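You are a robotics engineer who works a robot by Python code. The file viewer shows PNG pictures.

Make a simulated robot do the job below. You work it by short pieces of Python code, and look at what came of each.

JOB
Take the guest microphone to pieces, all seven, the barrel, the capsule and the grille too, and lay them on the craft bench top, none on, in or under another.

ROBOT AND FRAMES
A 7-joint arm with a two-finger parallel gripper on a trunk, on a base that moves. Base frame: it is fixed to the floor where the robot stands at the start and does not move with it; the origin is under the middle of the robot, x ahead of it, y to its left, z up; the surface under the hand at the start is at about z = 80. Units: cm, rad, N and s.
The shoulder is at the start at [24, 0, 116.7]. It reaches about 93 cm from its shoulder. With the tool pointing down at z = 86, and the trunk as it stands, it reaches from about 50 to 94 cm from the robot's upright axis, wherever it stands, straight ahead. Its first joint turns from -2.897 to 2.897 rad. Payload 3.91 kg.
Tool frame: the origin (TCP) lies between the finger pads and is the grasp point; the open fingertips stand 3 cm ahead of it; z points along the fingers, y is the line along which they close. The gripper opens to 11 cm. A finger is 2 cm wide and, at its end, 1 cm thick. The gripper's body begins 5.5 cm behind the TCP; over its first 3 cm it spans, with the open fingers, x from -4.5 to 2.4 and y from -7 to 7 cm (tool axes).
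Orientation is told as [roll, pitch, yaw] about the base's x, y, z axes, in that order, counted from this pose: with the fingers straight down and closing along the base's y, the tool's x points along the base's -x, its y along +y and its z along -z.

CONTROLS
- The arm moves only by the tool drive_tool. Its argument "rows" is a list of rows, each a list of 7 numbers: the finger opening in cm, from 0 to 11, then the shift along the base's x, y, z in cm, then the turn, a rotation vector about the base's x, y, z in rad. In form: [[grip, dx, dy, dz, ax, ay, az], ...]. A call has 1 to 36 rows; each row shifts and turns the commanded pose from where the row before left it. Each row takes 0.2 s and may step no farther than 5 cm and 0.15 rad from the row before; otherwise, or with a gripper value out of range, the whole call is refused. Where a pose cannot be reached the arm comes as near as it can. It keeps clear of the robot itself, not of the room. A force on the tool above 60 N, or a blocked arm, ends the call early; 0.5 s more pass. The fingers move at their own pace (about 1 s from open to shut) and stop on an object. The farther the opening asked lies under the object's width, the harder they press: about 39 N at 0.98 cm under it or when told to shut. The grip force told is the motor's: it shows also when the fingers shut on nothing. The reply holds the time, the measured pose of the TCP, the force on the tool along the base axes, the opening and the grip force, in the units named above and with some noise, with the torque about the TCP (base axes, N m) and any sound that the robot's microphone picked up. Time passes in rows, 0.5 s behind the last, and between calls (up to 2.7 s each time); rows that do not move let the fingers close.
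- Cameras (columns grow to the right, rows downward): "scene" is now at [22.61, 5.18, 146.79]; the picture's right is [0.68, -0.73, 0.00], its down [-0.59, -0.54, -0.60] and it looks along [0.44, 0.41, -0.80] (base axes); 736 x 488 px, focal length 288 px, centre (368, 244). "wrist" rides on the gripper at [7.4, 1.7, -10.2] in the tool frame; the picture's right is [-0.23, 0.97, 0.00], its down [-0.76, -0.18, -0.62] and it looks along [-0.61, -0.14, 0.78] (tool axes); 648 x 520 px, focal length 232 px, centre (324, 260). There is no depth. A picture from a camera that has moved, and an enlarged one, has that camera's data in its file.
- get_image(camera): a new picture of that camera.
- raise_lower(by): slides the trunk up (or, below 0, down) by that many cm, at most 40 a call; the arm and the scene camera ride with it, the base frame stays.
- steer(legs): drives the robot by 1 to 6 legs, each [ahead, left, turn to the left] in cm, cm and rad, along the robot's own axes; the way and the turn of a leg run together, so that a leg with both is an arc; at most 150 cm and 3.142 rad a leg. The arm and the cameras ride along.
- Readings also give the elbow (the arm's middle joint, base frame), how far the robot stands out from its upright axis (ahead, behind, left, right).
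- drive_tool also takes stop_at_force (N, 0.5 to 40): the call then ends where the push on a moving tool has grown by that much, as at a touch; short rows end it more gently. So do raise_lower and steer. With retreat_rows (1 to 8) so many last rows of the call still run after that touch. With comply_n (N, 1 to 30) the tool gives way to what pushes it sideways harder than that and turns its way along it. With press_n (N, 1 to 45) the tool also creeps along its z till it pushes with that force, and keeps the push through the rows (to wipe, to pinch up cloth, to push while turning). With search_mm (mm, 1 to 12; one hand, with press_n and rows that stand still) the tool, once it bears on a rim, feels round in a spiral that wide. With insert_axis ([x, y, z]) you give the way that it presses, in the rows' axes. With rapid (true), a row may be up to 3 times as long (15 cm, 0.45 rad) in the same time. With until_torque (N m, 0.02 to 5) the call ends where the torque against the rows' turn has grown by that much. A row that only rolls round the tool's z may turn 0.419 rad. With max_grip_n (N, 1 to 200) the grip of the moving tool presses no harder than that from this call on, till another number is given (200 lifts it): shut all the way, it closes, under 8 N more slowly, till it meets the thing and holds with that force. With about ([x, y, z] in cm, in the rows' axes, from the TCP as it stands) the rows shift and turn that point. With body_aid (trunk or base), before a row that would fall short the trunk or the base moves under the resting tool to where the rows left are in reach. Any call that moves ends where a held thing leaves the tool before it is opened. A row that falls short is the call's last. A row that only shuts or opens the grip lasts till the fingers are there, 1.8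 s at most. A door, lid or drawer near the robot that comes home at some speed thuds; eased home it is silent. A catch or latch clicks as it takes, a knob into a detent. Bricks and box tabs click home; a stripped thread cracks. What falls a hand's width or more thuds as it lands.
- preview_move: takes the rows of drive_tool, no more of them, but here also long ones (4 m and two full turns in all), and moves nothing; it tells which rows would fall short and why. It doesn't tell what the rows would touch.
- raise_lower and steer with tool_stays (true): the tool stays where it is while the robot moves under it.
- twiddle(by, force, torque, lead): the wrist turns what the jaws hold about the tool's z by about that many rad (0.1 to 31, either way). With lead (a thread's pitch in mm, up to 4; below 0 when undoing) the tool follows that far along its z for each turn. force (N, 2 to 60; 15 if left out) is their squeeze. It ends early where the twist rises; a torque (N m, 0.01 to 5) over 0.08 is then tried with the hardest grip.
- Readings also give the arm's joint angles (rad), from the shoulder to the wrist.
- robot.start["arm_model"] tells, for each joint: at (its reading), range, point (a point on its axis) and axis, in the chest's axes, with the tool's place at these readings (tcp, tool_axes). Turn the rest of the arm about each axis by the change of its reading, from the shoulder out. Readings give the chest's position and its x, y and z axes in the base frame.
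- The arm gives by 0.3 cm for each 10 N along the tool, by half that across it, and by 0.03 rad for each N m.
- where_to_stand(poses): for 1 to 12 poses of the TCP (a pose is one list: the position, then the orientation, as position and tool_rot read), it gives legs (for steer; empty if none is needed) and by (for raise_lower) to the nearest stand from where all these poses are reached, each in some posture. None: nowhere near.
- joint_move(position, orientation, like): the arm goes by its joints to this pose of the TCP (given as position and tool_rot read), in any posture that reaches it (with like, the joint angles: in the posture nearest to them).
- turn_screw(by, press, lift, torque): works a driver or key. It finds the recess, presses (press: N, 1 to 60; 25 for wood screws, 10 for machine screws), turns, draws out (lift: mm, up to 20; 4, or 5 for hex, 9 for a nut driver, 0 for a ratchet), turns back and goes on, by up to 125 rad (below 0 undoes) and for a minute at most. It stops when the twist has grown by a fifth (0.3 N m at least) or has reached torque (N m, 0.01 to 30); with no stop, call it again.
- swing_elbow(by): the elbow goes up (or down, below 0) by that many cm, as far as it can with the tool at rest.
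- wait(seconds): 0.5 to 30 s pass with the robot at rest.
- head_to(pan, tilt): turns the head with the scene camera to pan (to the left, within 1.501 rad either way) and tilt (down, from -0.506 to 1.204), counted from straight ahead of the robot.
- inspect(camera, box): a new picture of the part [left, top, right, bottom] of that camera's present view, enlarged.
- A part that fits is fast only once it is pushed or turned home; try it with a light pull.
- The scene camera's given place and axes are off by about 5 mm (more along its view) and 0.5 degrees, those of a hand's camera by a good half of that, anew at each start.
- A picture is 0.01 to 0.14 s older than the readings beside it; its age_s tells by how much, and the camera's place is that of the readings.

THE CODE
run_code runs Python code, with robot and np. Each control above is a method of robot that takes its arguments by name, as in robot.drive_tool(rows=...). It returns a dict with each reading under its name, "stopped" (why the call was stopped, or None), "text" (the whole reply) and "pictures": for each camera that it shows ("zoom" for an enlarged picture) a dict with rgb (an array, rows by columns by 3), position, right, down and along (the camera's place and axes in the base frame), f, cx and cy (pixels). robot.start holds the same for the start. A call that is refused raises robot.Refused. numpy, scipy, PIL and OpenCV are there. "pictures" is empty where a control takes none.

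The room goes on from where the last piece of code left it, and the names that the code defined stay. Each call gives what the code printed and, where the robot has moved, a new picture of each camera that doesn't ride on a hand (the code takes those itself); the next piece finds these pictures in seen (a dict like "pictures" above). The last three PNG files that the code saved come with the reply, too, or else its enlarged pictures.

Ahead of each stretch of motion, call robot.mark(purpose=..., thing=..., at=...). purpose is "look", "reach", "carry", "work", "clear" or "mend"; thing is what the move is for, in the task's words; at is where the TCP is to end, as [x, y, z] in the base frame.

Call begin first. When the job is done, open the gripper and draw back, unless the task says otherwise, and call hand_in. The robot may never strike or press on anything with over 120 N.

Request:
begin()

```text
The code runs in /workdir/runs/start0.
time_s: 0.0
position: [65.73, -1.0, 121.46]
tool_rot: [-0.001, 0.0, 0.0]
contact_force: [0.0, 0.5, -0.6]
ft_torque: [-0.02, 0.02, 0.01]
gripper_width: 11.02
finger_force: 0.1
joint angles: [1.049, 1.936, -1.152, 1.859, -1.086, 1.838, -2.187]
elbow: [43.28, -26.81, 131.21]
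trunk travel left (down, up): [-68.2, 0.0]
robot x, y, heading: [-0.22, 0.25, -0.001]
stands out: [70.7, 34.0, 34.0, 34.0]
chest position: [13.97, -0.03, 116.79]
chest axes: [[1.0, 0.0, 0.0], [0.0, 1.0, 0.0], [0.0, 0.0, 1.0]]
head pan, tilt: [0.745, 0.923]
at 0 s; pictures: scene
```

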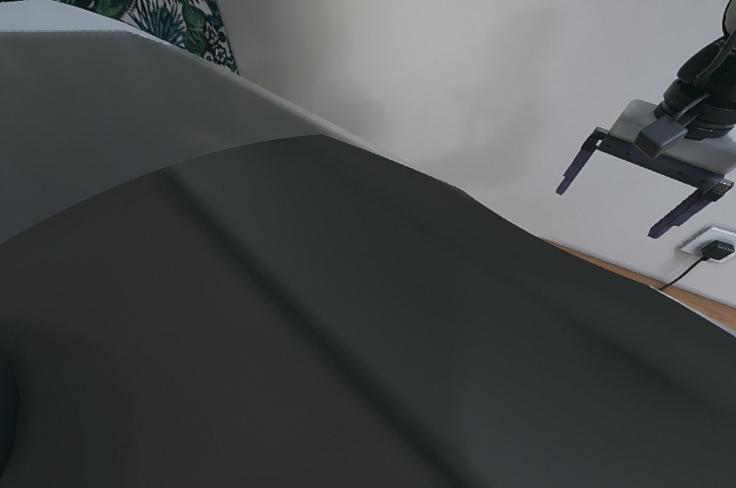

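```python
r=robot.get_image(camera="wrist")
print(r['text'])
print(robot.start.keys())
print(robot.start['arm_model'])
from PIL import Image
Image.fromarray(r['pictures']['wrist']['rgb']).save('w.png')
print({k:v for k,v in r['pictures']['wrist'].items() if k!='rgb'})
```

```text
taken
dict_keys(['stopped', 'text', 'time_s', 'position', 'tool_rot', 'contact_force', 'ft_torque', 'gripper_width', 'finger_force', 'joint angles', 'elbow', 'trunk travel left (down, up)', 'robot x, y, heading', 'stands out', 'chest position', 'chest axes', 'head pan, tilt', 'pictures', 'arm_model'])
{'at': [1.04964, 1.93557, -1.15104, 1.85878, -1.08507, 1.83766, -2.18742], 'range': [[-2.86234, 2.86234], [-1.15192, 2.16421], [-2.56563, 2.56563], [0.03491, 2.56563], [-2.86234, 2.86234], [-2.00713, 2.00713], [-3.00197, 3.00197]], 'point': [[10.0, 0.0, 10.0], [10.0, 0.0, 0.0], [15.02, -8.75, 3.85], [29.28, -27.12, 14.19], [38.0, -20.21, 18.81], [51.66, -0.95, 25.27], [51.66, -0.95, 18.27]], 'axis': [[0.0, 0.0, -1.0], [-0.8673, -0.4979, 0.0], [0.4651, -0.8102, 0.3567], [-0.5156, 0.0797, 0.8531], [0.5579, 0.7869, 0.2637], [-0.8158, 0.5784, 0.0001], [-0.0001, 0.0, -1.0]], 'slides': [False, False, False, False, False, False, False], 'tcp': [51.66, -0.95, 4.77], 'tool_axes': [[-1.0, 0.0, 0.0001], [0.0, 1.0, 0.0], [-0.0001, 0.0, -1.0]]}
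{'position': array([ 58.33,   0.72, 131.72]), 'right': array([ 0.2279,  0.9737, -0.0017]), 'down': array([ 0.7617, -0.1771,  0.6233]), 'along': array([ 0.6066, -0.1433, -0.782 ]), 'f': 232.5, 'cx': 324.0, 'cy': 260.0, 'age_s': 0.053}
at 0 s; pictures: w.png
```

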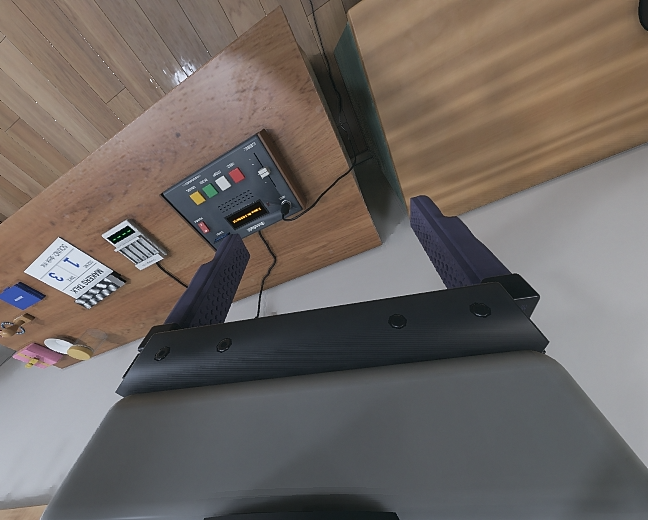

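```python
robot.mark(purpose="look", thing="guest microphone", at=[65.7,-1,121.5])
r=robot.head_to(pan=-0.35,tilt=0.55)
print(r['text'])
```

```text
time_s: 1.7
position: [65.73, -1.0, 121.46]
tool_rot: [-0.001, 0.0, 0.0]
contact_force: [0.1, -0.3, 0.0]
ft_torque: [0.0, 0.01, 0.0]
gripper_width: 11.02
finger_force: 0.1
joint angles: [1.049, 1.936, -1.152, 1.859, -1.086, 1.838, -2.187]
elbow: [43.28, -26.81, 131.21]
trunk travel left (down, up): [-68.2, 0.0]
robot x, y, heading: [-0.22, 0.25, -0.001]
stands out: [70.7, 34.0, 34.0, 34.0]
chest position: [13.97, -0.03, 116.79]
chest axes: [[1.0, 0.0, 0.0], [0.0, 1.0, 0.0], [0.0, 0.0, 1.0]]
head pan, tilt: [-0.351, 0.552]
at 2 s; pictures: scene
```

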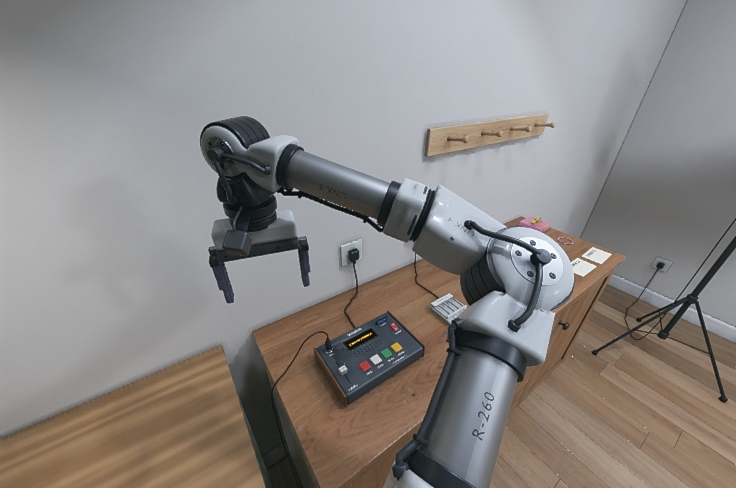

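```python
r=robot.head_to(pan=0.6,tilt=0.45)
print(r['text'])
def cam(p): return {k:v for k,v in p.items() if k!='rgb'}
```

```text
time_s: 3.4
position: [65.73, -1.0, 121.46]
tool_rot: [-0.001, 0.0, 0.0]
contact_force: [-0.3, -0.4, -0.5]
ft_torque: [0.0, -0.01, -0.01]
gripper_width: 11.02
finger_force: 0.1
joint angles: [1.049, 1.936, -1.152, 1.859, -1.086, 1.838, -2.187]
elbow: [43.28, -26.81, 131.21]
trunk travel left (down, up): [-68.2, 0.0]
robot x, y, heading: [-0.22, 0.25, -0.001]
stands out: [70.7, 34.0, 34.0, 34.0]
chest position: [13.97, -0.03, 116.79]
chest axes: [[1.0, 0.0, 0.0], [0.0, 1.0, 0.0], [0.0, 0.0, 1.0]]
head pan, tilt: [0.6, 0.452]
at 3 s; pictures: scene
```

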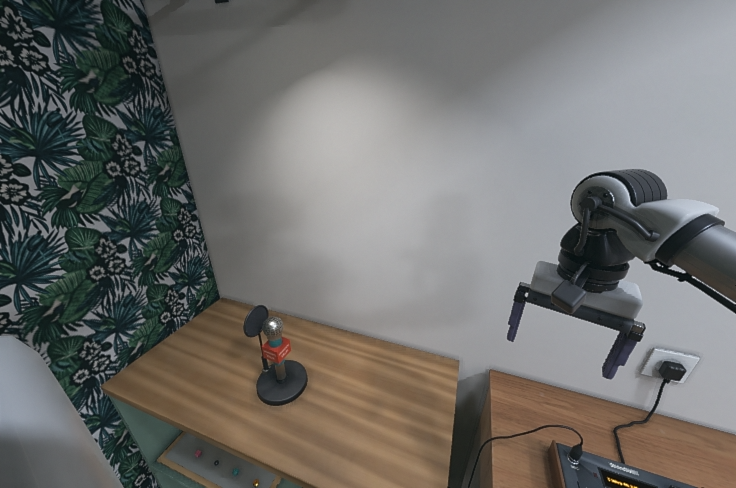

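```python
print(cam(seen['scene']))
S0=seen['scene']
r=robot.inspect(camera="scene",box=[215,295,335,415])
Z0=r['pictures']['zoom']; print(cam(Z0), Z0['rgb'].shape)
r=robot.inspect(camera="scene",box=[80,270,480,488])
```

```text
{'position': array([ 24.84,   5.37, 150.9 ]), 'right': array([ 0.5647, -0.8253,  0.    ]), 'down': array([-0.3603, -0.2466, -0.8996]), 'along': array([ 0.7425,  0.5081, -0.4366]), 'f': 287.6, 'cx': 368.0, 'cy': 244.0, 'age_s': 0.043}
{'position': array([ 24.84,   5.37, 150.9 ]), 'right': array([ 0.5647, -0.8253,  0.    ]), 'down': array([-0.3603, -0.2466, -0.8996]), 'along': array([ 0.7425,  0.5081, -0.4366]), 'f': 1169.7, 'cx': 746.2, 'cy': -207.4, 'age_s': 0.043} (488, 736, 3)
at 3 s; pictures: 007_zoom.png, 008_zoom.png
```

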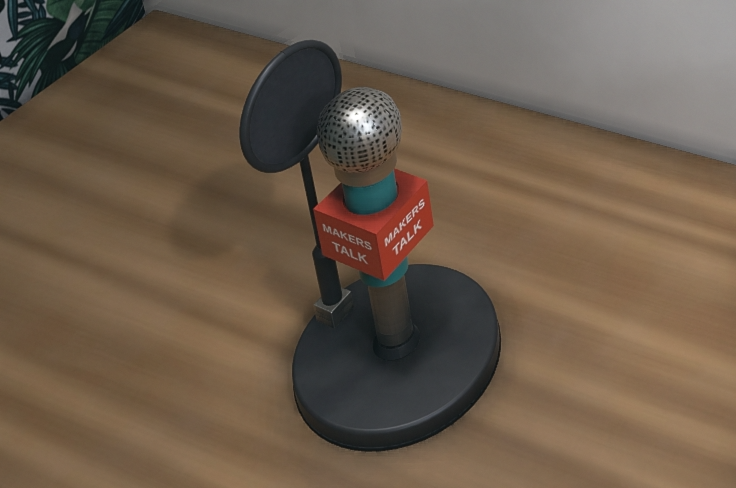

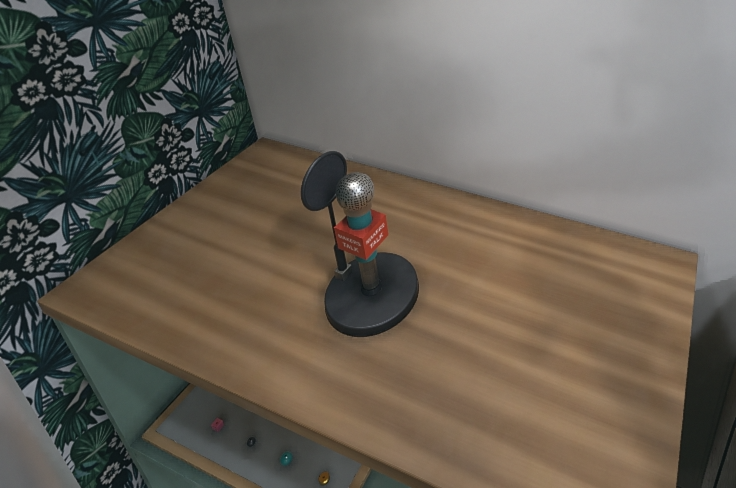

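```python
def ray(p,u,v):
    d=np.array(p['along'])+ (u-p['cx'])/p['f']*np.array(p['right'])+(v-p['cy'])/p['f']*np.array(p['down'])
    return np.array(p['position'],float), d/np.linalg.norm(d)
def onz(p,u,v,z):
    o,d=ray(p,u,v); return o+d*(z-o[2])/d[2]
def proj(p,X):
    q=np.array(X,float)-p['position']
    z=q@p['along']
    return np.array([p['cx']+p['f']*(q@p['right'])/z, p['cy']+p['f']*(q@p['down'])/z])
def tri(obs):
    A=np.zeros((3,3));b=np.zeros(3)
    for p,u,v in obs:
        o,d=ray(p,u,v);M=np.eye(3)-np.outer(d,d);A+=M;b+=M@o
    X=np.linalg.solve(A,b)
    return X,[np.round(proj(p,X)-[u,v],1) for p,u,v in obs]
np.set_printoptions(precision=2,suppress=True)
for n,(u,v) in dict(backleft=(221,297),frontleft=(102,386),backright=(459,360),right=(447,487),side_bl=(490,370)).items():
    print(n,onz(S0,u,v,80))
print('base',onz(Z0,396,348,82.5))
for u,v in [(293,375),(500,335),(370,450),(430,265)]: print(onz(Z0,u,v,81.5))
r=robot.inspect(camera="scene",box=[235,298,315,358])
Z1=r['pictures']['zoom']
r=robot.inspect(camera="scene",box=[240,345,320,410])
Z2=r['pictures']['zoom']
```

```text
backleft [ 70.44 109.47  80.  ]
frontleft [28.25 97.92 80.  ]
backright [93.65 18.45 80.  ]
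right [59.98  9.7  80.  ]
side_bl [95.18  9.63 80.  ]
base [56.7 55.9 82.5]
[51.86 60.69 81.5 ]
[61.95 51.5  81.5 ]
[51.24 52.14 81.5 ]
[63.39 60.17 81.5 ]
at 3 s; pictures: 009_zoom.png, 010_zoom.png
```

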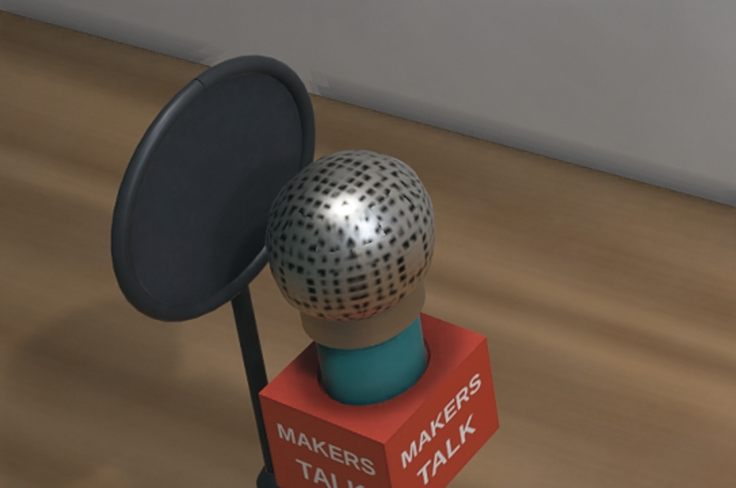

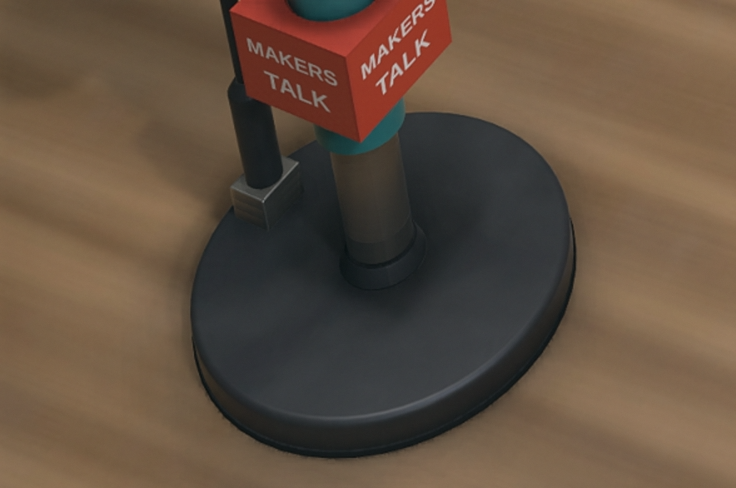

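```python
W0=robot.get_image(camera="wrist")['pictures']['wrist']
Image.fromarray(W0['rgb']).resize((1296,1040),Image.LANCZOS).save('w.png')
for z in (76,78,80,82,84):
    a,b=onz(S0,459,360,z),onz(S0,447,487,z)
    c,d=onz(W0,347,12,z),onz(W0,405,200,z)
    u=(a-b)/np.linalg.norm(a-b); n=np.array([-u[1],u[0],0])
    print(z,u,a@n,c@n,d@n)
C0=np.array([56.9,56.1])
for n,(u,v) in dict(grilletop=(359,90),grille=(360,130),flagtop=(371,198),tealbot=(385,272),postbot=(396,345),hoop=(291,106),sock=(333,298)).items():
    o,d=ray(Z0,u,v); t=((C0-o[:2])@d[:2])/(d[:2]@d[:2]); print(n,o+t*d, onz(Z0,u,v,83.5))
```

```text
76 [0.97 0.25 0.  ] -5.973783112876332 -6.913710950121241 -7.446011925067149
78 [0.97 0.25 0.  ] -5.842424306118236 -7.167462905339942 -7.68065759977809
80 [0.97 0.25 0.  ] -5.711065499360161 -7.421214860558655 -7.915303274489053
82 [0.97 0.25 0.  ] -5.579706692602099 -7.674966815777378 -8.149948949200033
84 [0.97 0.25 0.  ] -5.44834788584402 -7.928718770996092 -8.384594623910996
grilletop [ 57.39  55.78 104.22] [71.84 78.17 83.5 ]
grille [ 57.09  55.98 101.25] [68.62 74.06 83.5 ]
flagtop [57.01 56.03 95.74] [64.15 67.27 83.5 ]
tealbot [57.02 56.02 89.27] [60.03 60.77 83.5 ]
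postbot [56.88 56.11 82.46] [56.39 55.34 83.5 ]
hoop [ 54.06  57.69 104.45] [67.23 81.28 83.5 ]
sock [54.07 57.68 88.61] [56.47 61.97 83.5 ]
at 3 s; pictures: w.png
```

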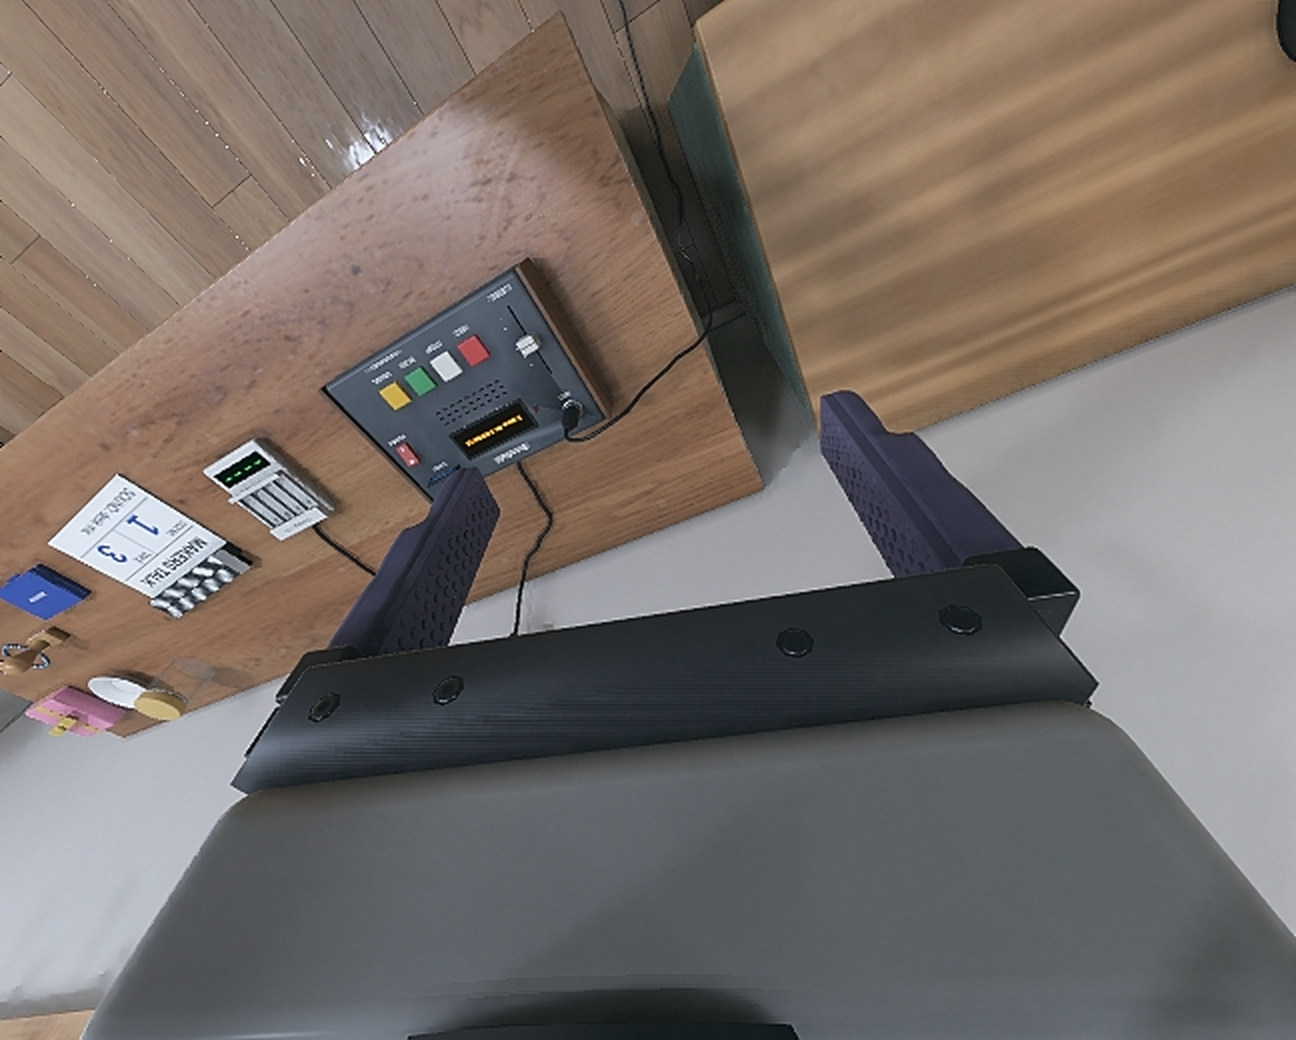

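```python
robot.mark(purpose="look", thing="floor beside the craft bench", at=[65.7,-1,121.5])
r=robot.head_to(pan=1.4,tilt=0.45)
```

```text
at 5 s; pictures: scene
```

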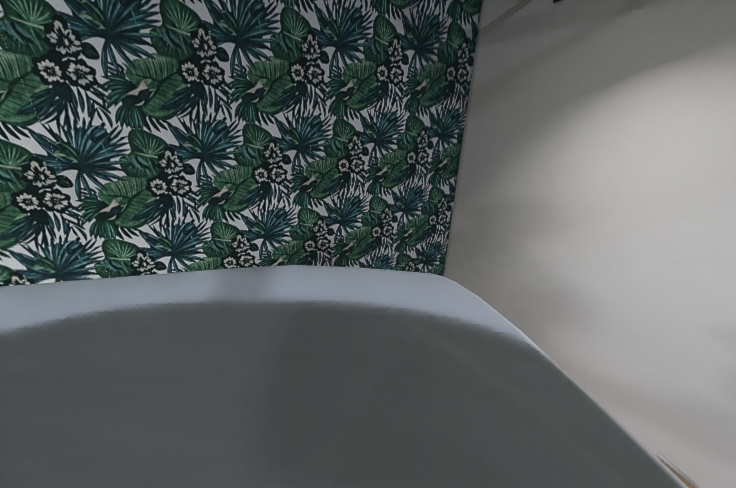

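```python
from scipy.spatial.transform import Rotation as Rot, Slerp
R0=np.diag([-1.,1,-1])
def Rof(rpy): return Rot.from_euler('xyz',rpy).as_matrix()@R0
def rpyof(R): return Rot.from_matrix(R@R0.T).as_euler('xyz')
ST={'r':r}
def upd(r):
    if 'position' in r: ST['r']=r
    return r
def cur(): return np.array(ST['r']['position'],float), Rof(ST['r']['tool_rot'])
def brief(r):
    print('t',r['time_s'],'pos',r['position'],'rot',r['tool_rot'],'F',r['contact_force'],'T',r['ft_torque'],'w',r['gripper_width'],'ff',r['finger_force'],'stop',r['stopped'])
    print('  q',r['joint angles'],'elbow',r['elbow'])
    known=('time_s','position','tool_rot','contact_force','ft_torque','gripper_width','finger_force','joint angles','elbow','trunk travel','robot x, y','stands out','chest ','head pan')
    for l in r['text'].split('\n'):
        if l.strip() and not l.startswith(known): print('  >',l)
def mkrows(wps,start=None,g0=None):
    """wps: list of (pos,R or None,grip,step cm[,rot step])"""
    p,R=cur() if start is None else start
    rows=[]
    for w in wps:
        p1=np.array(w[0],float); R1=R if w[1] is None else w[1]; g=w[2]; st=w[3]; rs=w[4] if len(w)>4 else 0.13
        rv=Rot.from_matrix(R1@R.T).as_rotvec()
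        n=max(1,int(np.ceil(np.linalg.norm(p1-p)/st-1e-6)),int(np.ceil(np.linalg.norm(rv)/rs-1e-6)))
        for i in range(n): rows.append([float(g),*((p1-p)/n).tolist(),*(rv/n).tolist()])
        p,R=p1,R1
    return rows
def go(wps,**k):
    rows=mkrows(wps)
    r=upd(robot.drive_tool(rows=rows,**k)); brief(r); return r
def prev(wps,start=None):
    rows=mkrows(wps,start); r=robot.preview_move(rows=rows); print(len(rows),r['text']); return r
def save(p,name,scale=1):
    im=Image.fromarray(p['rgb'])
    if scale!=1: im=im.resize((int(im.width*scale),int(im.height*scale)),Image.LANCZOS)
    im.save(name)
def pic(c): return robot.get_image(camera=c)['pictures'][c]
def zoom(c,box): return robot.inspect(camera=c,box=[int(round(b)) for b in box])['pictures']['zoom']
def zoomat(c,X,half):
    p=pic(c); u,v=proj(p,X); H,W=p['rgb'].shape[:2]
    hv=half*H/W
    u=min(max(u,half),W-half); v=min(max(v,hv),H-hv)
    return zoom(c,[u-half,v-hv,u+half,v+hv])
# kinematics
AM=robot.start['arm_model']
def fk(q):
    T=np.eye(4); pts=[]
    for i in range(7):
        a=np.array(AM['axis'][i]);a/=np.linalg.norm(a);p=np.array(AM['point'][i])
        pts.append(T[:3,:3]@p+T[:3,3])
        Rr=Rot.from_rotvec(a*(q[i]-AM['at'][i])).as_matrix()
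        M=np.eye(4);M[:3,:3]=Rr;M[:3,3]=p-Rr@p
        T=T@M
    return T[:3,:3]@np.array(AM['tcp'])+T[:3,3], T[:3,:3]@np.array(AM['tool_axes']).T, np.array(pts)
print(fk(AM['at']))
prev([((52,57,118),Rof([0,0,-np.pi/2]),11,4.5)])
```

```text
(array([51.66, -0.95,  4.77]), array([[-1.,  0., -0.],
       [ 0.,  1.,  0.],
       [ 0.,  0., -1.]]), array([[ 10.  ,   0.  ,  10.  ],
       [ 10.  ,   0.  ,   0.  ],
       [ 15.02,  -8.75,   3.85],
       [ 29.28, -27.12,  14.19],
       [ 38.  , -20.21,  18.81],
       [ 51.66,  -0.95,  25.27],
       [ 51.66,  -0.95,  18.27]]))
14 every row is in reach
at 5 s; pictures: scene
```

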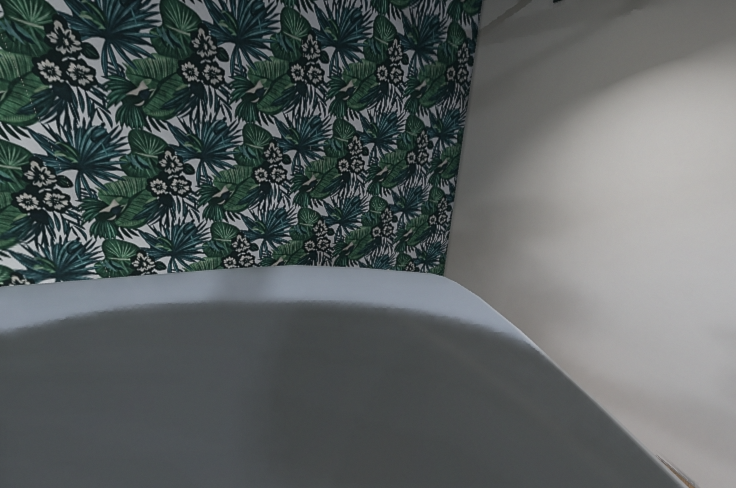

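```python
robot.mark(purpose="reach", thing="pop filter", at=[52,56,120])
go([((52,56,120),Rof([0,0,-np.pi/2]),5,4.5)])
upd(robot.head_to(pan=0.6,tilt=0.45))
W1=pic('wrist'); save(W1,'w.png',1.5); print(cam(W1))
WZ1=zoomat('wrist',(57,58,92),90); save(WZ1,'wz.png')
```

```text
t 8.2 pos [52.06, 55.97, 120.05] rot [0.001, 0.001, -1.569] F [-0.8, 0.2, -0.5] T [0.0, -0.03, 0.01] w 4.97 ff 0.0 stop None
  q [-0.585, 2.023, -1.642, 0.972, -1.155, 1.766, 0.01] elbow [49.33, 21.11, 131.85]
  > joints allow a turn about the tool's z of: [2.967, -2.967]
{'position': array([ 53.69,  63.39, 130.4 ]), 'right': array([ 0.97, -0.23,  0.  ]), 'down': array([-0.18, -0.76,  0.62]), 'along': array([-0.14, -0.61, -0.78]), 'f': 232.5, 'cx': 324.0, 'cy': 260.0, 'age_s': 0.023}
at 10 s; pictures: scene, w.png, wz.png
```

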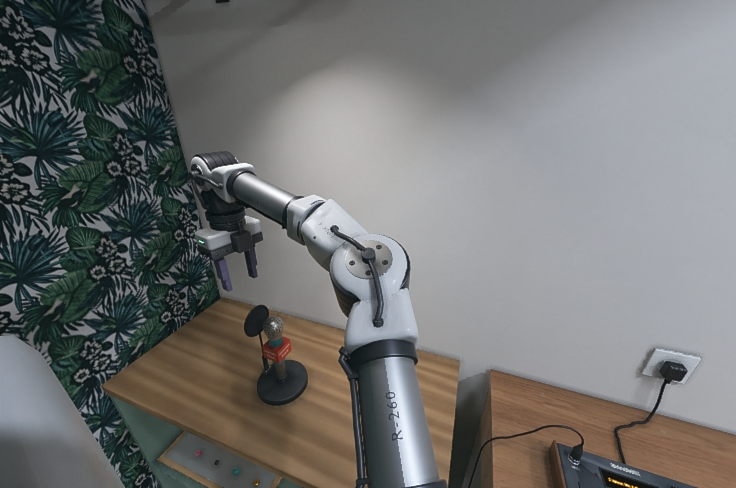

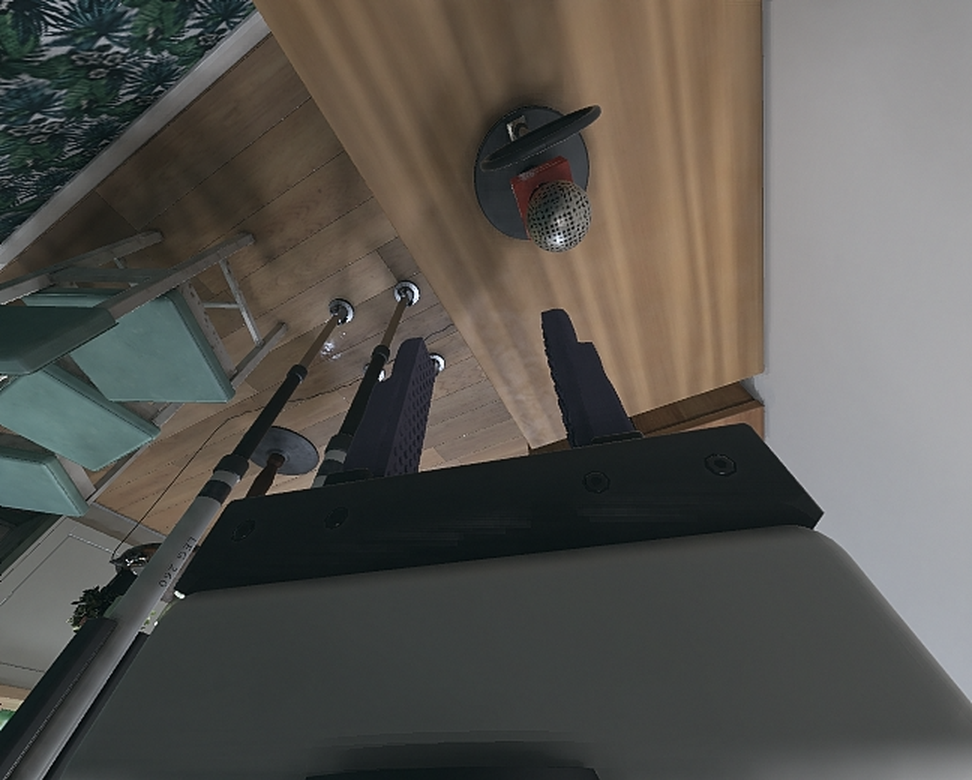

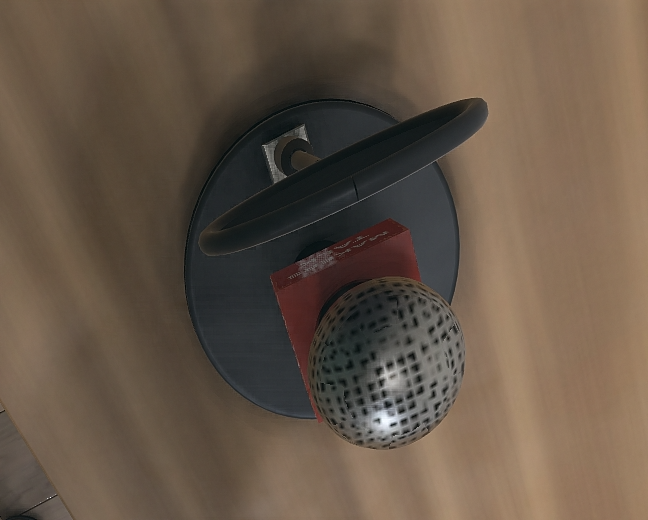

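```python
for n,(u,v) in dict(leg1=(252,240),leg2=(160,238),leg3=(287,326),wall1=(272,33),wall2=(0,265),foot1=(341,311),foot2=(407,293),foot3=(437,363)).items():
    print(n,onz(W1,u/1.5,v/1.5,0))
for n,(u,v) in dict(seat1=(178,288),seat2=(232,398)).items():
    print(n,onz(W1,u/1.5,v/1.5,45))
print('grille',tri([(Z1,350,237),(WZ1,387,363)]))
print('hoop',tri([(Z1,213,188),(WZ1,343,177)]))
print('flag corner',tri([(Z1,260,394),(WZ1,274,291)]))
print('flag corner2',tri([(Z1,260,394),(WZ1,271,272)]))
print('sock',tri([(Z2,231,187),(WZ1,262,146)]))
print('base',tri([(Z2,383,265),(WZ1,322,259)]))
for u,v in [(254,0),(530,447),(762,0),(762,372)]: print(onz(W1,u/1.5,v/1.5,80))
```

```text
leg1 [-35.2   47.63   0.  ]
leg2 [-66.48  55.62   0.  ]
leg3 [-42.62  14.34   0.  ]
wall1 [ 2.76 92.03  0.  ]
wall2 [-131.73   61.09    0.  ]
foot1 [-17.5   15.41   0.  ]
foot2 [11.27 16.52  0.  ]
foot3 [ 12.41 -17.6    0.  ]
seat1 [-30.11  47.14  45.  ]
seat2 [-41.05  12.42  45.  ]
grille (array([ 57.48,  56.13, 101.05]), [array([ 9.9, -6. ]), array([-9.9, -2.1])])
hoop (array([ 56.6 ,  61.36, 101.1 ]), [array([15. , -7.2]), array([-16.2,  -3.6])])
flag corner (array([54.57, 58.09, 95.79]), [array([ 7.1, -3.6]), array([-5.9, -1.4])])
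flag corner2 (array([54.7 , 58.58, 95.32]), [array([ 3.1, -1.7]), array([-2.6, -0.6])])
sock (array([55.36, 61.94, 84.14]), [array([ 8.2, -4. ]), array([-6.6, -1.8])])
base (array([57.57, 56.7 , 81.37]), [array([ 7.1, -4.3]), array([-5.3, -1.2])])
[33.66 76.87 80.  ]
[50.26  7.09 80.  ]
[82.02 65.62 80.  ]
[93.36 17.09 80.  ]
at 10 s; pictures: none, as the robot has not moved
```

```python
import cv2
def overlay(p,pts,name,segs=(),scale=1.5):
    im=cv2.resize(p['rgb'],None,fx=scale,fy=scale,interpolation=cv2.INTER_CUBIC).copy()
    f=lambda X: tuple(int(round(c)) for c in (proj(p,X)+0.5)*scale-0.5)
    for X in pts: cv2.circle(im,f(X),2,(0,255,0),-1)
    for a,b in segs: cv2.line(im,f(a),f(b),(255,255,0),1)
    Image.fromarray(im).save(name)
def tips(r=None):
    r=r or ST['r']; p=np.array(r['position']);R=Rof(r['tool_rot']);w=r['gripper_width']/2
    segs=[]
    for s in (-1,1):
        c=[p+R@np.array([x,s*y,3]) for x,y in [(-1,w),(1,w),(1,w+1),(-1,w+1)]]
        segs+=[(c[i],c[(i+1)%4]) for i in range(4)]
        segs+=[(c[i],c[i]-R[:,2]*3) for i in range(2)]
    return segs
SF=zoomat('scene',(52,56,121),45); overlay(SF,[],'a.png',tips())
WF=zoomat('wrist',(52,56,118),100); overlay(WF,[],'b.png',tips())
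SM=zoomat('scene',(57,58,93),85); save(SM,'c.png',1.5)
print(cam(SM))
```

```text
{'position': array([ 24.83,   5.38, 150.83]), 'right': array([ 0.57, -0.82,  0.  ]), 'down': array([-0.36, -0.25, -0.9 ]), 'along': array([ 0.74,  0.51, -0.44]), 'f': 1245.2, 'cx': 779.3, 'cy': -206.3, 'age_s': 0.043}
at 10 s; pictures: a.png, b.png, c.png
```

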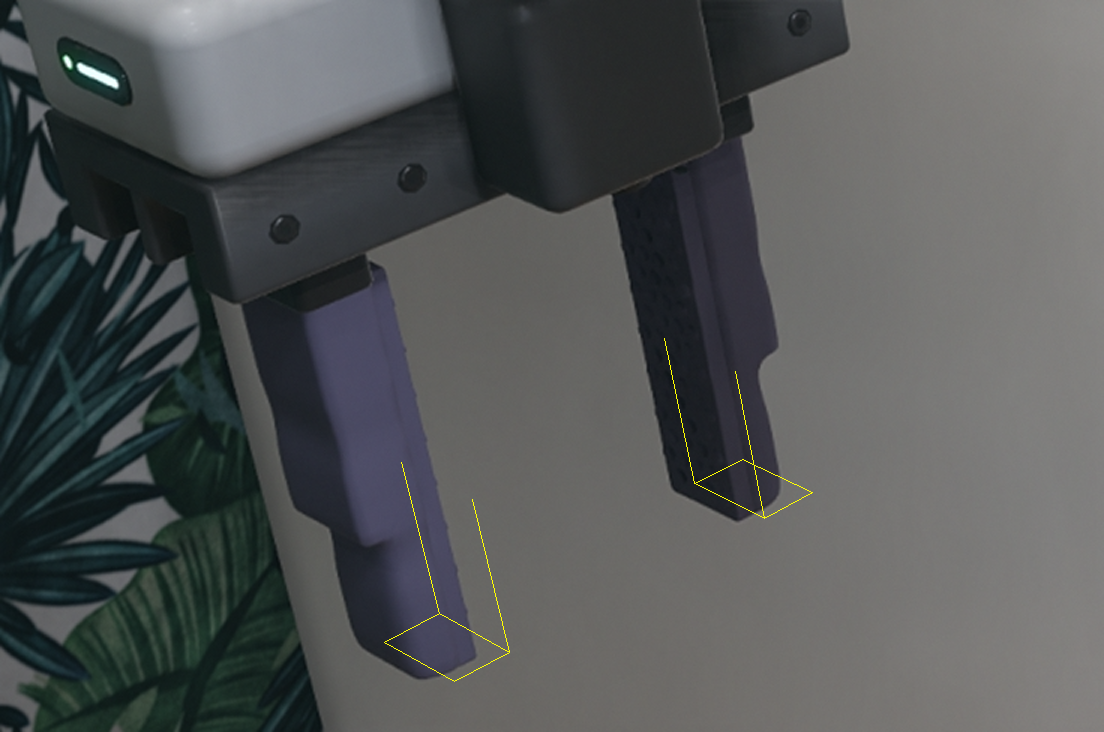

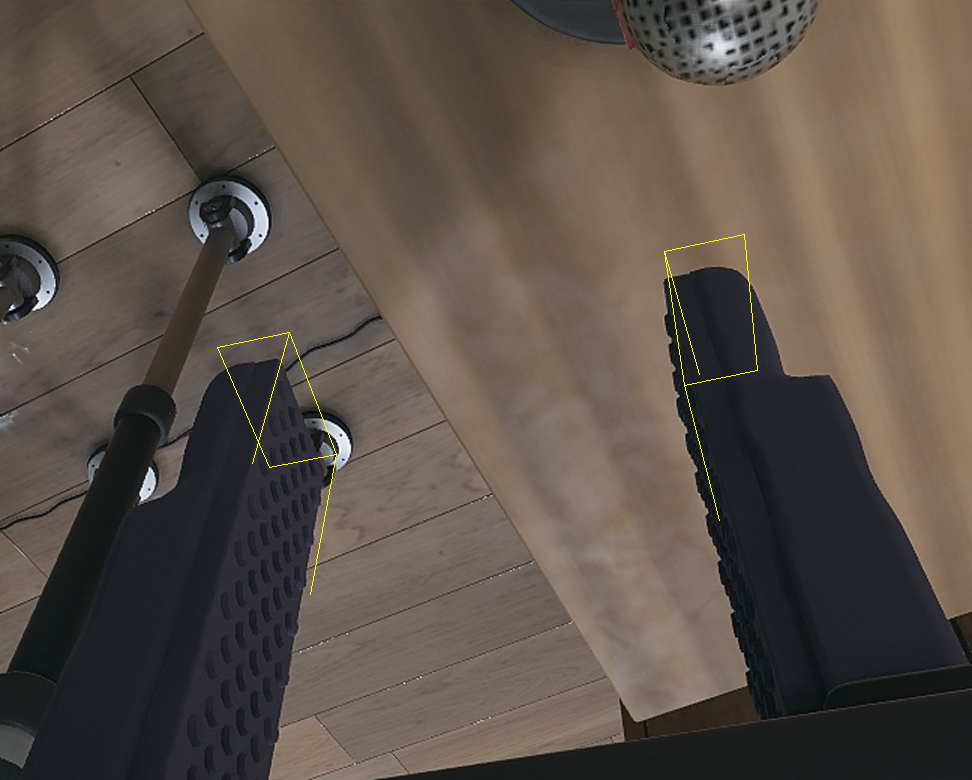

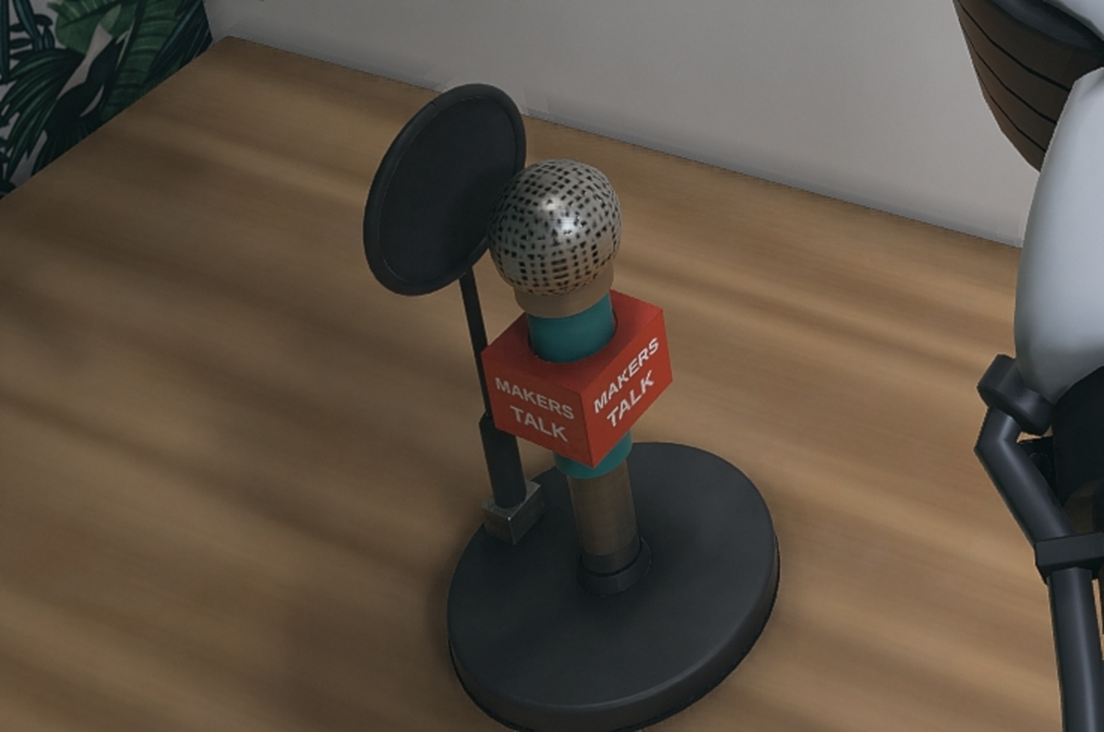

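```python
from scipy.optimize import least_squares
def corr(p,e):
    A=np.array([p['right'],p['down'],p['along']],float).T
    A2=A@Rot.from_rotvec(e[3:]).as_matrix()
    q=dict(p); q['position']=np.array(p['position'])+A@e[:3]; q['right'],q['down'],q['along']=A2.T; return q
p0,Rt=cur(); w=ST['r']['gripper_width']/2
T=lambda x,y,z: p0+Rt@np.array([x,y,z])
# known points: (cam, pic, u,v, function of tip half width)
KN=[('s',SF,738/1.5,521/1.5,(p0,Rt,-1,w)),('s',SF,672/1.5,489/1.5,(p0,Rt,1,w)),('s',SF,476/1.5,658/1.5,(p0,Rt,-1,-w)),
    ('w',WF,666/1.5,279/1.5,(p0,Rt,1,w)),('w',WF,279/1.5,359/1.5,(p0,Rt,1,-w))]
OBS={'grille':[('s',Z1,350,237),('w',WZ1,387,363)],
     'hoop':[('s',Z1,213,188),('w',WZ1,343,177)],
     'flagA':[('s',Z1,260,394),('w',WZ1,274,291)],
     'sockA':[('s',Z2,231,187),('w',WZ1,262,146)],
     'flagB':[('s',Z1,421,313),('w',WZ1,410,229)]}
def bundle():
    names=list(OBS)
    def res(x):
        E={'s':x[:6],'w':x[6:12]}; hw=x[12]
        out=[x[:3]/[.3,.3,.5],x[3:6]/.006,x[6:9]/[.18,.18,.3],x[9:12]/.004,[(hw-0.95)/0.08]]
        for c,p,u,v,(P,R,sx,y) in KN:
            X=P+R@np.array([sx*hw,y,3]); d=np.linalg.norm(X-p['position'])
            out.append((proj(corr(p,E[c]),X)-[u,v])/p['f']*d/0.06)
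        for i,n in enumerate(names):
            X=x[13+3*i:16+3*i]
            for c,p,u,v in OBS[n]:
                d=np.linalg.norm(X-p['position'])
                out.append((proj(corr(p,E[c]),X)-[u,v])/p['f']*d/0.08)
        return np.concatenate(out)
    x0=np.r_[np.zeros(12),0.95,np.concatenate([tri([o[1:] for o in OBS[n]])[0] for n in names])]
    s=least_squares(res,x0,loss='soft_l1'); x=s.x
    print('scene',x[:3],x[3:6]*1000,'wrist',x[6:9],x[9:12]*1000,'hw',x[12],'cost',s.cost)
    print(s.fun[13:].round(1))
    P={n:x[13+3*i:16+3*i] for i,n in enumerate(names)}
    for n in P: print(n,P[n])
    return x[:6],x[6:12],P
ES,EW,P=bundle()
w1=corr(WZ1,EW)
a,b=onz(w1,199,243,P['hoop'][2]),onz(w1,488,107,P['hoop'][2]); print(a,b,(a+b)/2,np.linalg.norm(a-b),np.arctan2(*(b-a)[1::-1]))
```

```text
scene [0.02 0.   0.49] [ 0.82  3.1  -0.75] wrist [ 0.03 -0.31  0.21] [ 1.22  0.41 -0.99] hw 0.9302658216889642 cost 25.50842231508773
[-0.5  0.2 -0.3  0.1  0.5 -0.2 -0.4 -0.1  1.3 -0.1  0.8 -0.3 -1.  -0.2
  2.7 -0.4 -3.8 -0.2 -0.6  0.2  0.6  0.1  0.3 -0.1 -0.3 -0.1 -3.9  0.6
 14.2  0.3]
grille [ 57.76  56.21 100.86]
hoop [ 56.85  61.39 100.9 ]
flagA [54.87 58.17 95.66]
sockA [55.66 61.99 84.04]
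flagB [60.93 58.51 93.97]
[ 52.73  60.71 100.9 ] [ 61.13  61.98 100.9 ] [ 56.93  61.34 100.9 ] 8.500070346109501 0.14956763835638326
at 10 s; pictures: none, as the robot has not moved
```

```python
OBS.pop('flagB'); ES,EW,P=bundle()
def C(c,p): return corr(p,ES if c=='s' else EW)
HO=[('s',Z1,[(258,55),(111,235),(165,321),(140,138),(200,76),(305,92),(315,140),(225,303),(125,298)]),
    ('w',WZ1,[(199,243),(215,256),(488,107),(470,97),(357,202),(430,165),(260,193),(380,130)])]
def hoopfit(HO):
    th=np.linspace(0,2*np.pi,1440)
    def ring(x):
        t=np.array([np.cos(x[3]),np.sin(x[3]),0]); return x[:3]+x[4]*(np.outer(np.cos(th),t)+np.outer(np.sin(th),[0,0,1]))
    def res(x):
        Q=ring(x); out=[]
        for c,p,pts in HO:
            for u,v in pts:
                o,d=ray(C(c,p),u,v); q=Q-o; out.append(np.linalg.norm(q-np.outer(q@d,d),axis=1).min()-x[5])
        return out
    s=least_squares(res,[56.9,61.35,100.9,0.15,3.85,0.35]); print(s.x,s.fun.round(2)); return s.x
H=hoopfit(HO)
def frame(z,y):
    z=np.array(z,float);z/=np.linalg.norm(z);y=np.array(y,float);y-=z*(y@z);y/=np.linalg.norm(y);return np.array([np.cross(y,z),y,z]).T
th=np.radians(48)
def hoopgrasp(H):
    t=np.array([np.cos(H[3]),np.sin(H[3]),0]); n=np.array([-t[1],t[0],0])
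    a=n*np.sin(th)+np.array([0,0,-np.cos(th)])
    return t,n,a,frame(a,t),H[:3]-2.1*a
t,n,a,Rg,Pg=hoopgrasp(H); print(Pg,rpyof(Rg))
nB=np.array([0.969,0.247,0]);lB=np.array([-0.247,0.969,0])
def B(nn,ll,z): return nn*nB+ll*lB+np.array([0,0,z])
# placing: stem points along +nB
ap=nB*np.cos(th)+np.array([0,0,-np.sin(th)]); Rp=frame(ap,lB); print(rpyof(Rp))
Pp=B(67,4,81.5)-2.1*ap
prev([(Pg-7*a+[0,0,2],Rg,11,4.5),(Pg,None,11,4),(Pg+[0,0,5],None,0,5),(Pg+[-10,-3,11],None,0,5),(Pg+[-8,-18,11],None,0,5),(Pp+[0,0,12],Rp,0,5),(Pp,None,0,5)])
```

```text
scene [0.03 0.02 0.29] [ 1.61  4.14 -1.17] wrist [ 0.04 -0.34  0.34] [ 0.95  0.12 -1.86] hw 0.9328170665882529 cost 8.4321267730731
[-0.6  0.3 -0.5  0.2  0.6 -0.2 -0.  -0.1  0.8 -0.   0.4 -0.2 -0.5 -0.1
  2.6 -0.4 -3.2 -0.2 -0.8  0.2  1.   0.2 -0.1  0.   0.1  0. ]
grille [ 57.75  56.18 100.86]
hoop [ 56.84  61.34 100.92]
flagA [54.86 58.12 95.67]
sockA [55.64 61.92 84.06]
[ 56.77  61.29 101.     0.17   3.86   0.3 ] [ 0.03 -0.01  0.01  0.04 -0.04 -0.06 -0.01 -0.    0.03 -0.03 -0.03  0.04
 -0.01  0.    0.04 -0.03  0.02]
[ 57.04  59.75 102.4 ] [ 0.    0.84 -1.4 ]
[-0.   -0.73  0.25]
Traceback (most recent call last):
  File "code13", line 30, in <module>
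    prev([(Pg-7*a+[0,0,2],Rg,11,4.5),(Pg,None,11,4),(Pg+[0,0,5],None,0,5),(Pg+[-10,-3,11],None,0,5),(Pg+[-8,-18,11],None,0,5),(Pp+[0,0,12],Rp,0,5),(Pp,None,0,5)])
    ~~~~^^^^^^^^^^^^^^^^^^^^^^^^^^^^^^^^^^^^^^^^^^^^^^^^^^^^^^^^^^^^^^^^^^^^^^^^^^^^^^^^^^^^^^^^^^^^^^^^^^^^^^^^^^^^^^^^^^^^^^^^^^^^^^^^^^^^^^^^^^^^^^^^^^^^^^^^^^
  File "code8", line 31, in prev
    rows=mkrows(wps,start); r=robot.preview_move(rows=rows); print(len(rows),r['text']); return r
                              ~~~~~~~~~~~~~~~~~~^^^^^^^^^^^
Refused: the rows must be a list of 1 to 36 entries
at 10 s; pictures: none, as the robot has not moved
```

```python
def prev(wps,start=None):
    rows=mkrows([(w[0],w[1],w[2],1000,3.2) for w in wps],start); r=robot.preview_move(rows=rows); print(len(rows),r['text']); return r
prev([(Pg-7*a+[0,0,2],Rg,11,4.5),(Pg,None,11,4),(Pg+[0,0,5],None,0,5),(Pg+[-10,-3,11],None,0,5),(Pg+[-8,-18,11],None,0,5),(Pp+[0,0,12],Rp,0,5),(Pp,None,0,5)])
print(Pg-7*a+[0,0,2])
prev([((57.7,56.2,118),None,11),((57.7,56.2,86),None,11)])
```

```text
7 every row is in reach
[ 57.94  54.63 109.09]
2 every row is in reach
at 10 s; pictures: scene
```

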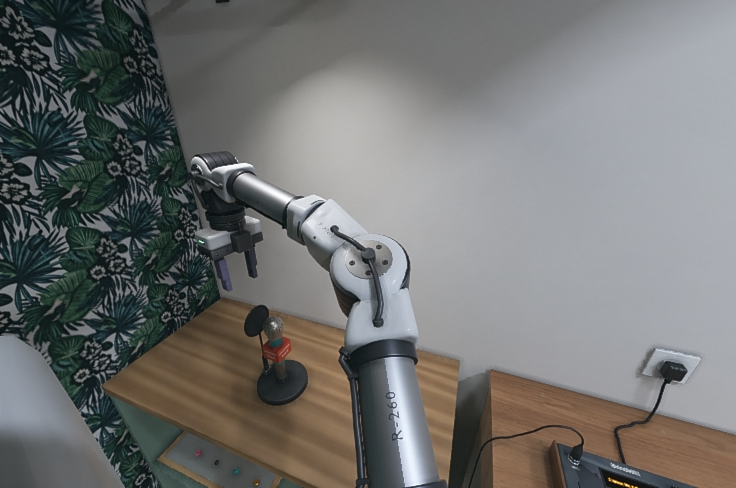

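```python
robot.mark(purpose="reach", thing="pop filter", at=Pg.round(1).tolist())
go([(Pg-5.5*a+[0,0,1],Rg,11,2.5,0.12)])
W2=pic('wrist'); save(W2,'w.png',1.5)
WZ2=zoomat('wrist',H[:3]+[0,-2,0],130)
def ringpts(x,rad,N=48):
    t=np.array([np.cos(x[3]),np.sin(x[3]),0]); return [x[:3]+rad*(np.cos(q)*t+np.sin(q)*np.array([0,0,1])) for q in np.linspace(0,2*np.pi,N,endpoint=False)]
overlay(C('w',WZ2),ringpts(H,H[4])+[P['grille'],P['flagA'],P['sockA']],'wz.png',tips())
SZ2=zoomat('scene',(57,58,103),60); overlay(C('s',SZ2),ringpts(H,H[4]),'sz.png',tips())
```

```text
t 11.8 pos [57.71, 55.78, 107.05] rot [-0.005, 0.841, -1.404] F [0.5, -0.8, -0.5] T [-0.01, -0.02, -0.01] w 10.95 ff 0.0 stop None
  q [-0.035, 1.555, -1.454, 1.621, -1.492, 0.852, -0.115] elbow [60.22, 4.73, 116.55]
  > joints allow a turn about the tool's z of: [3.142, -2.793]
at 12 s; pictures: scene, w.png, wz.png, sz.png
```

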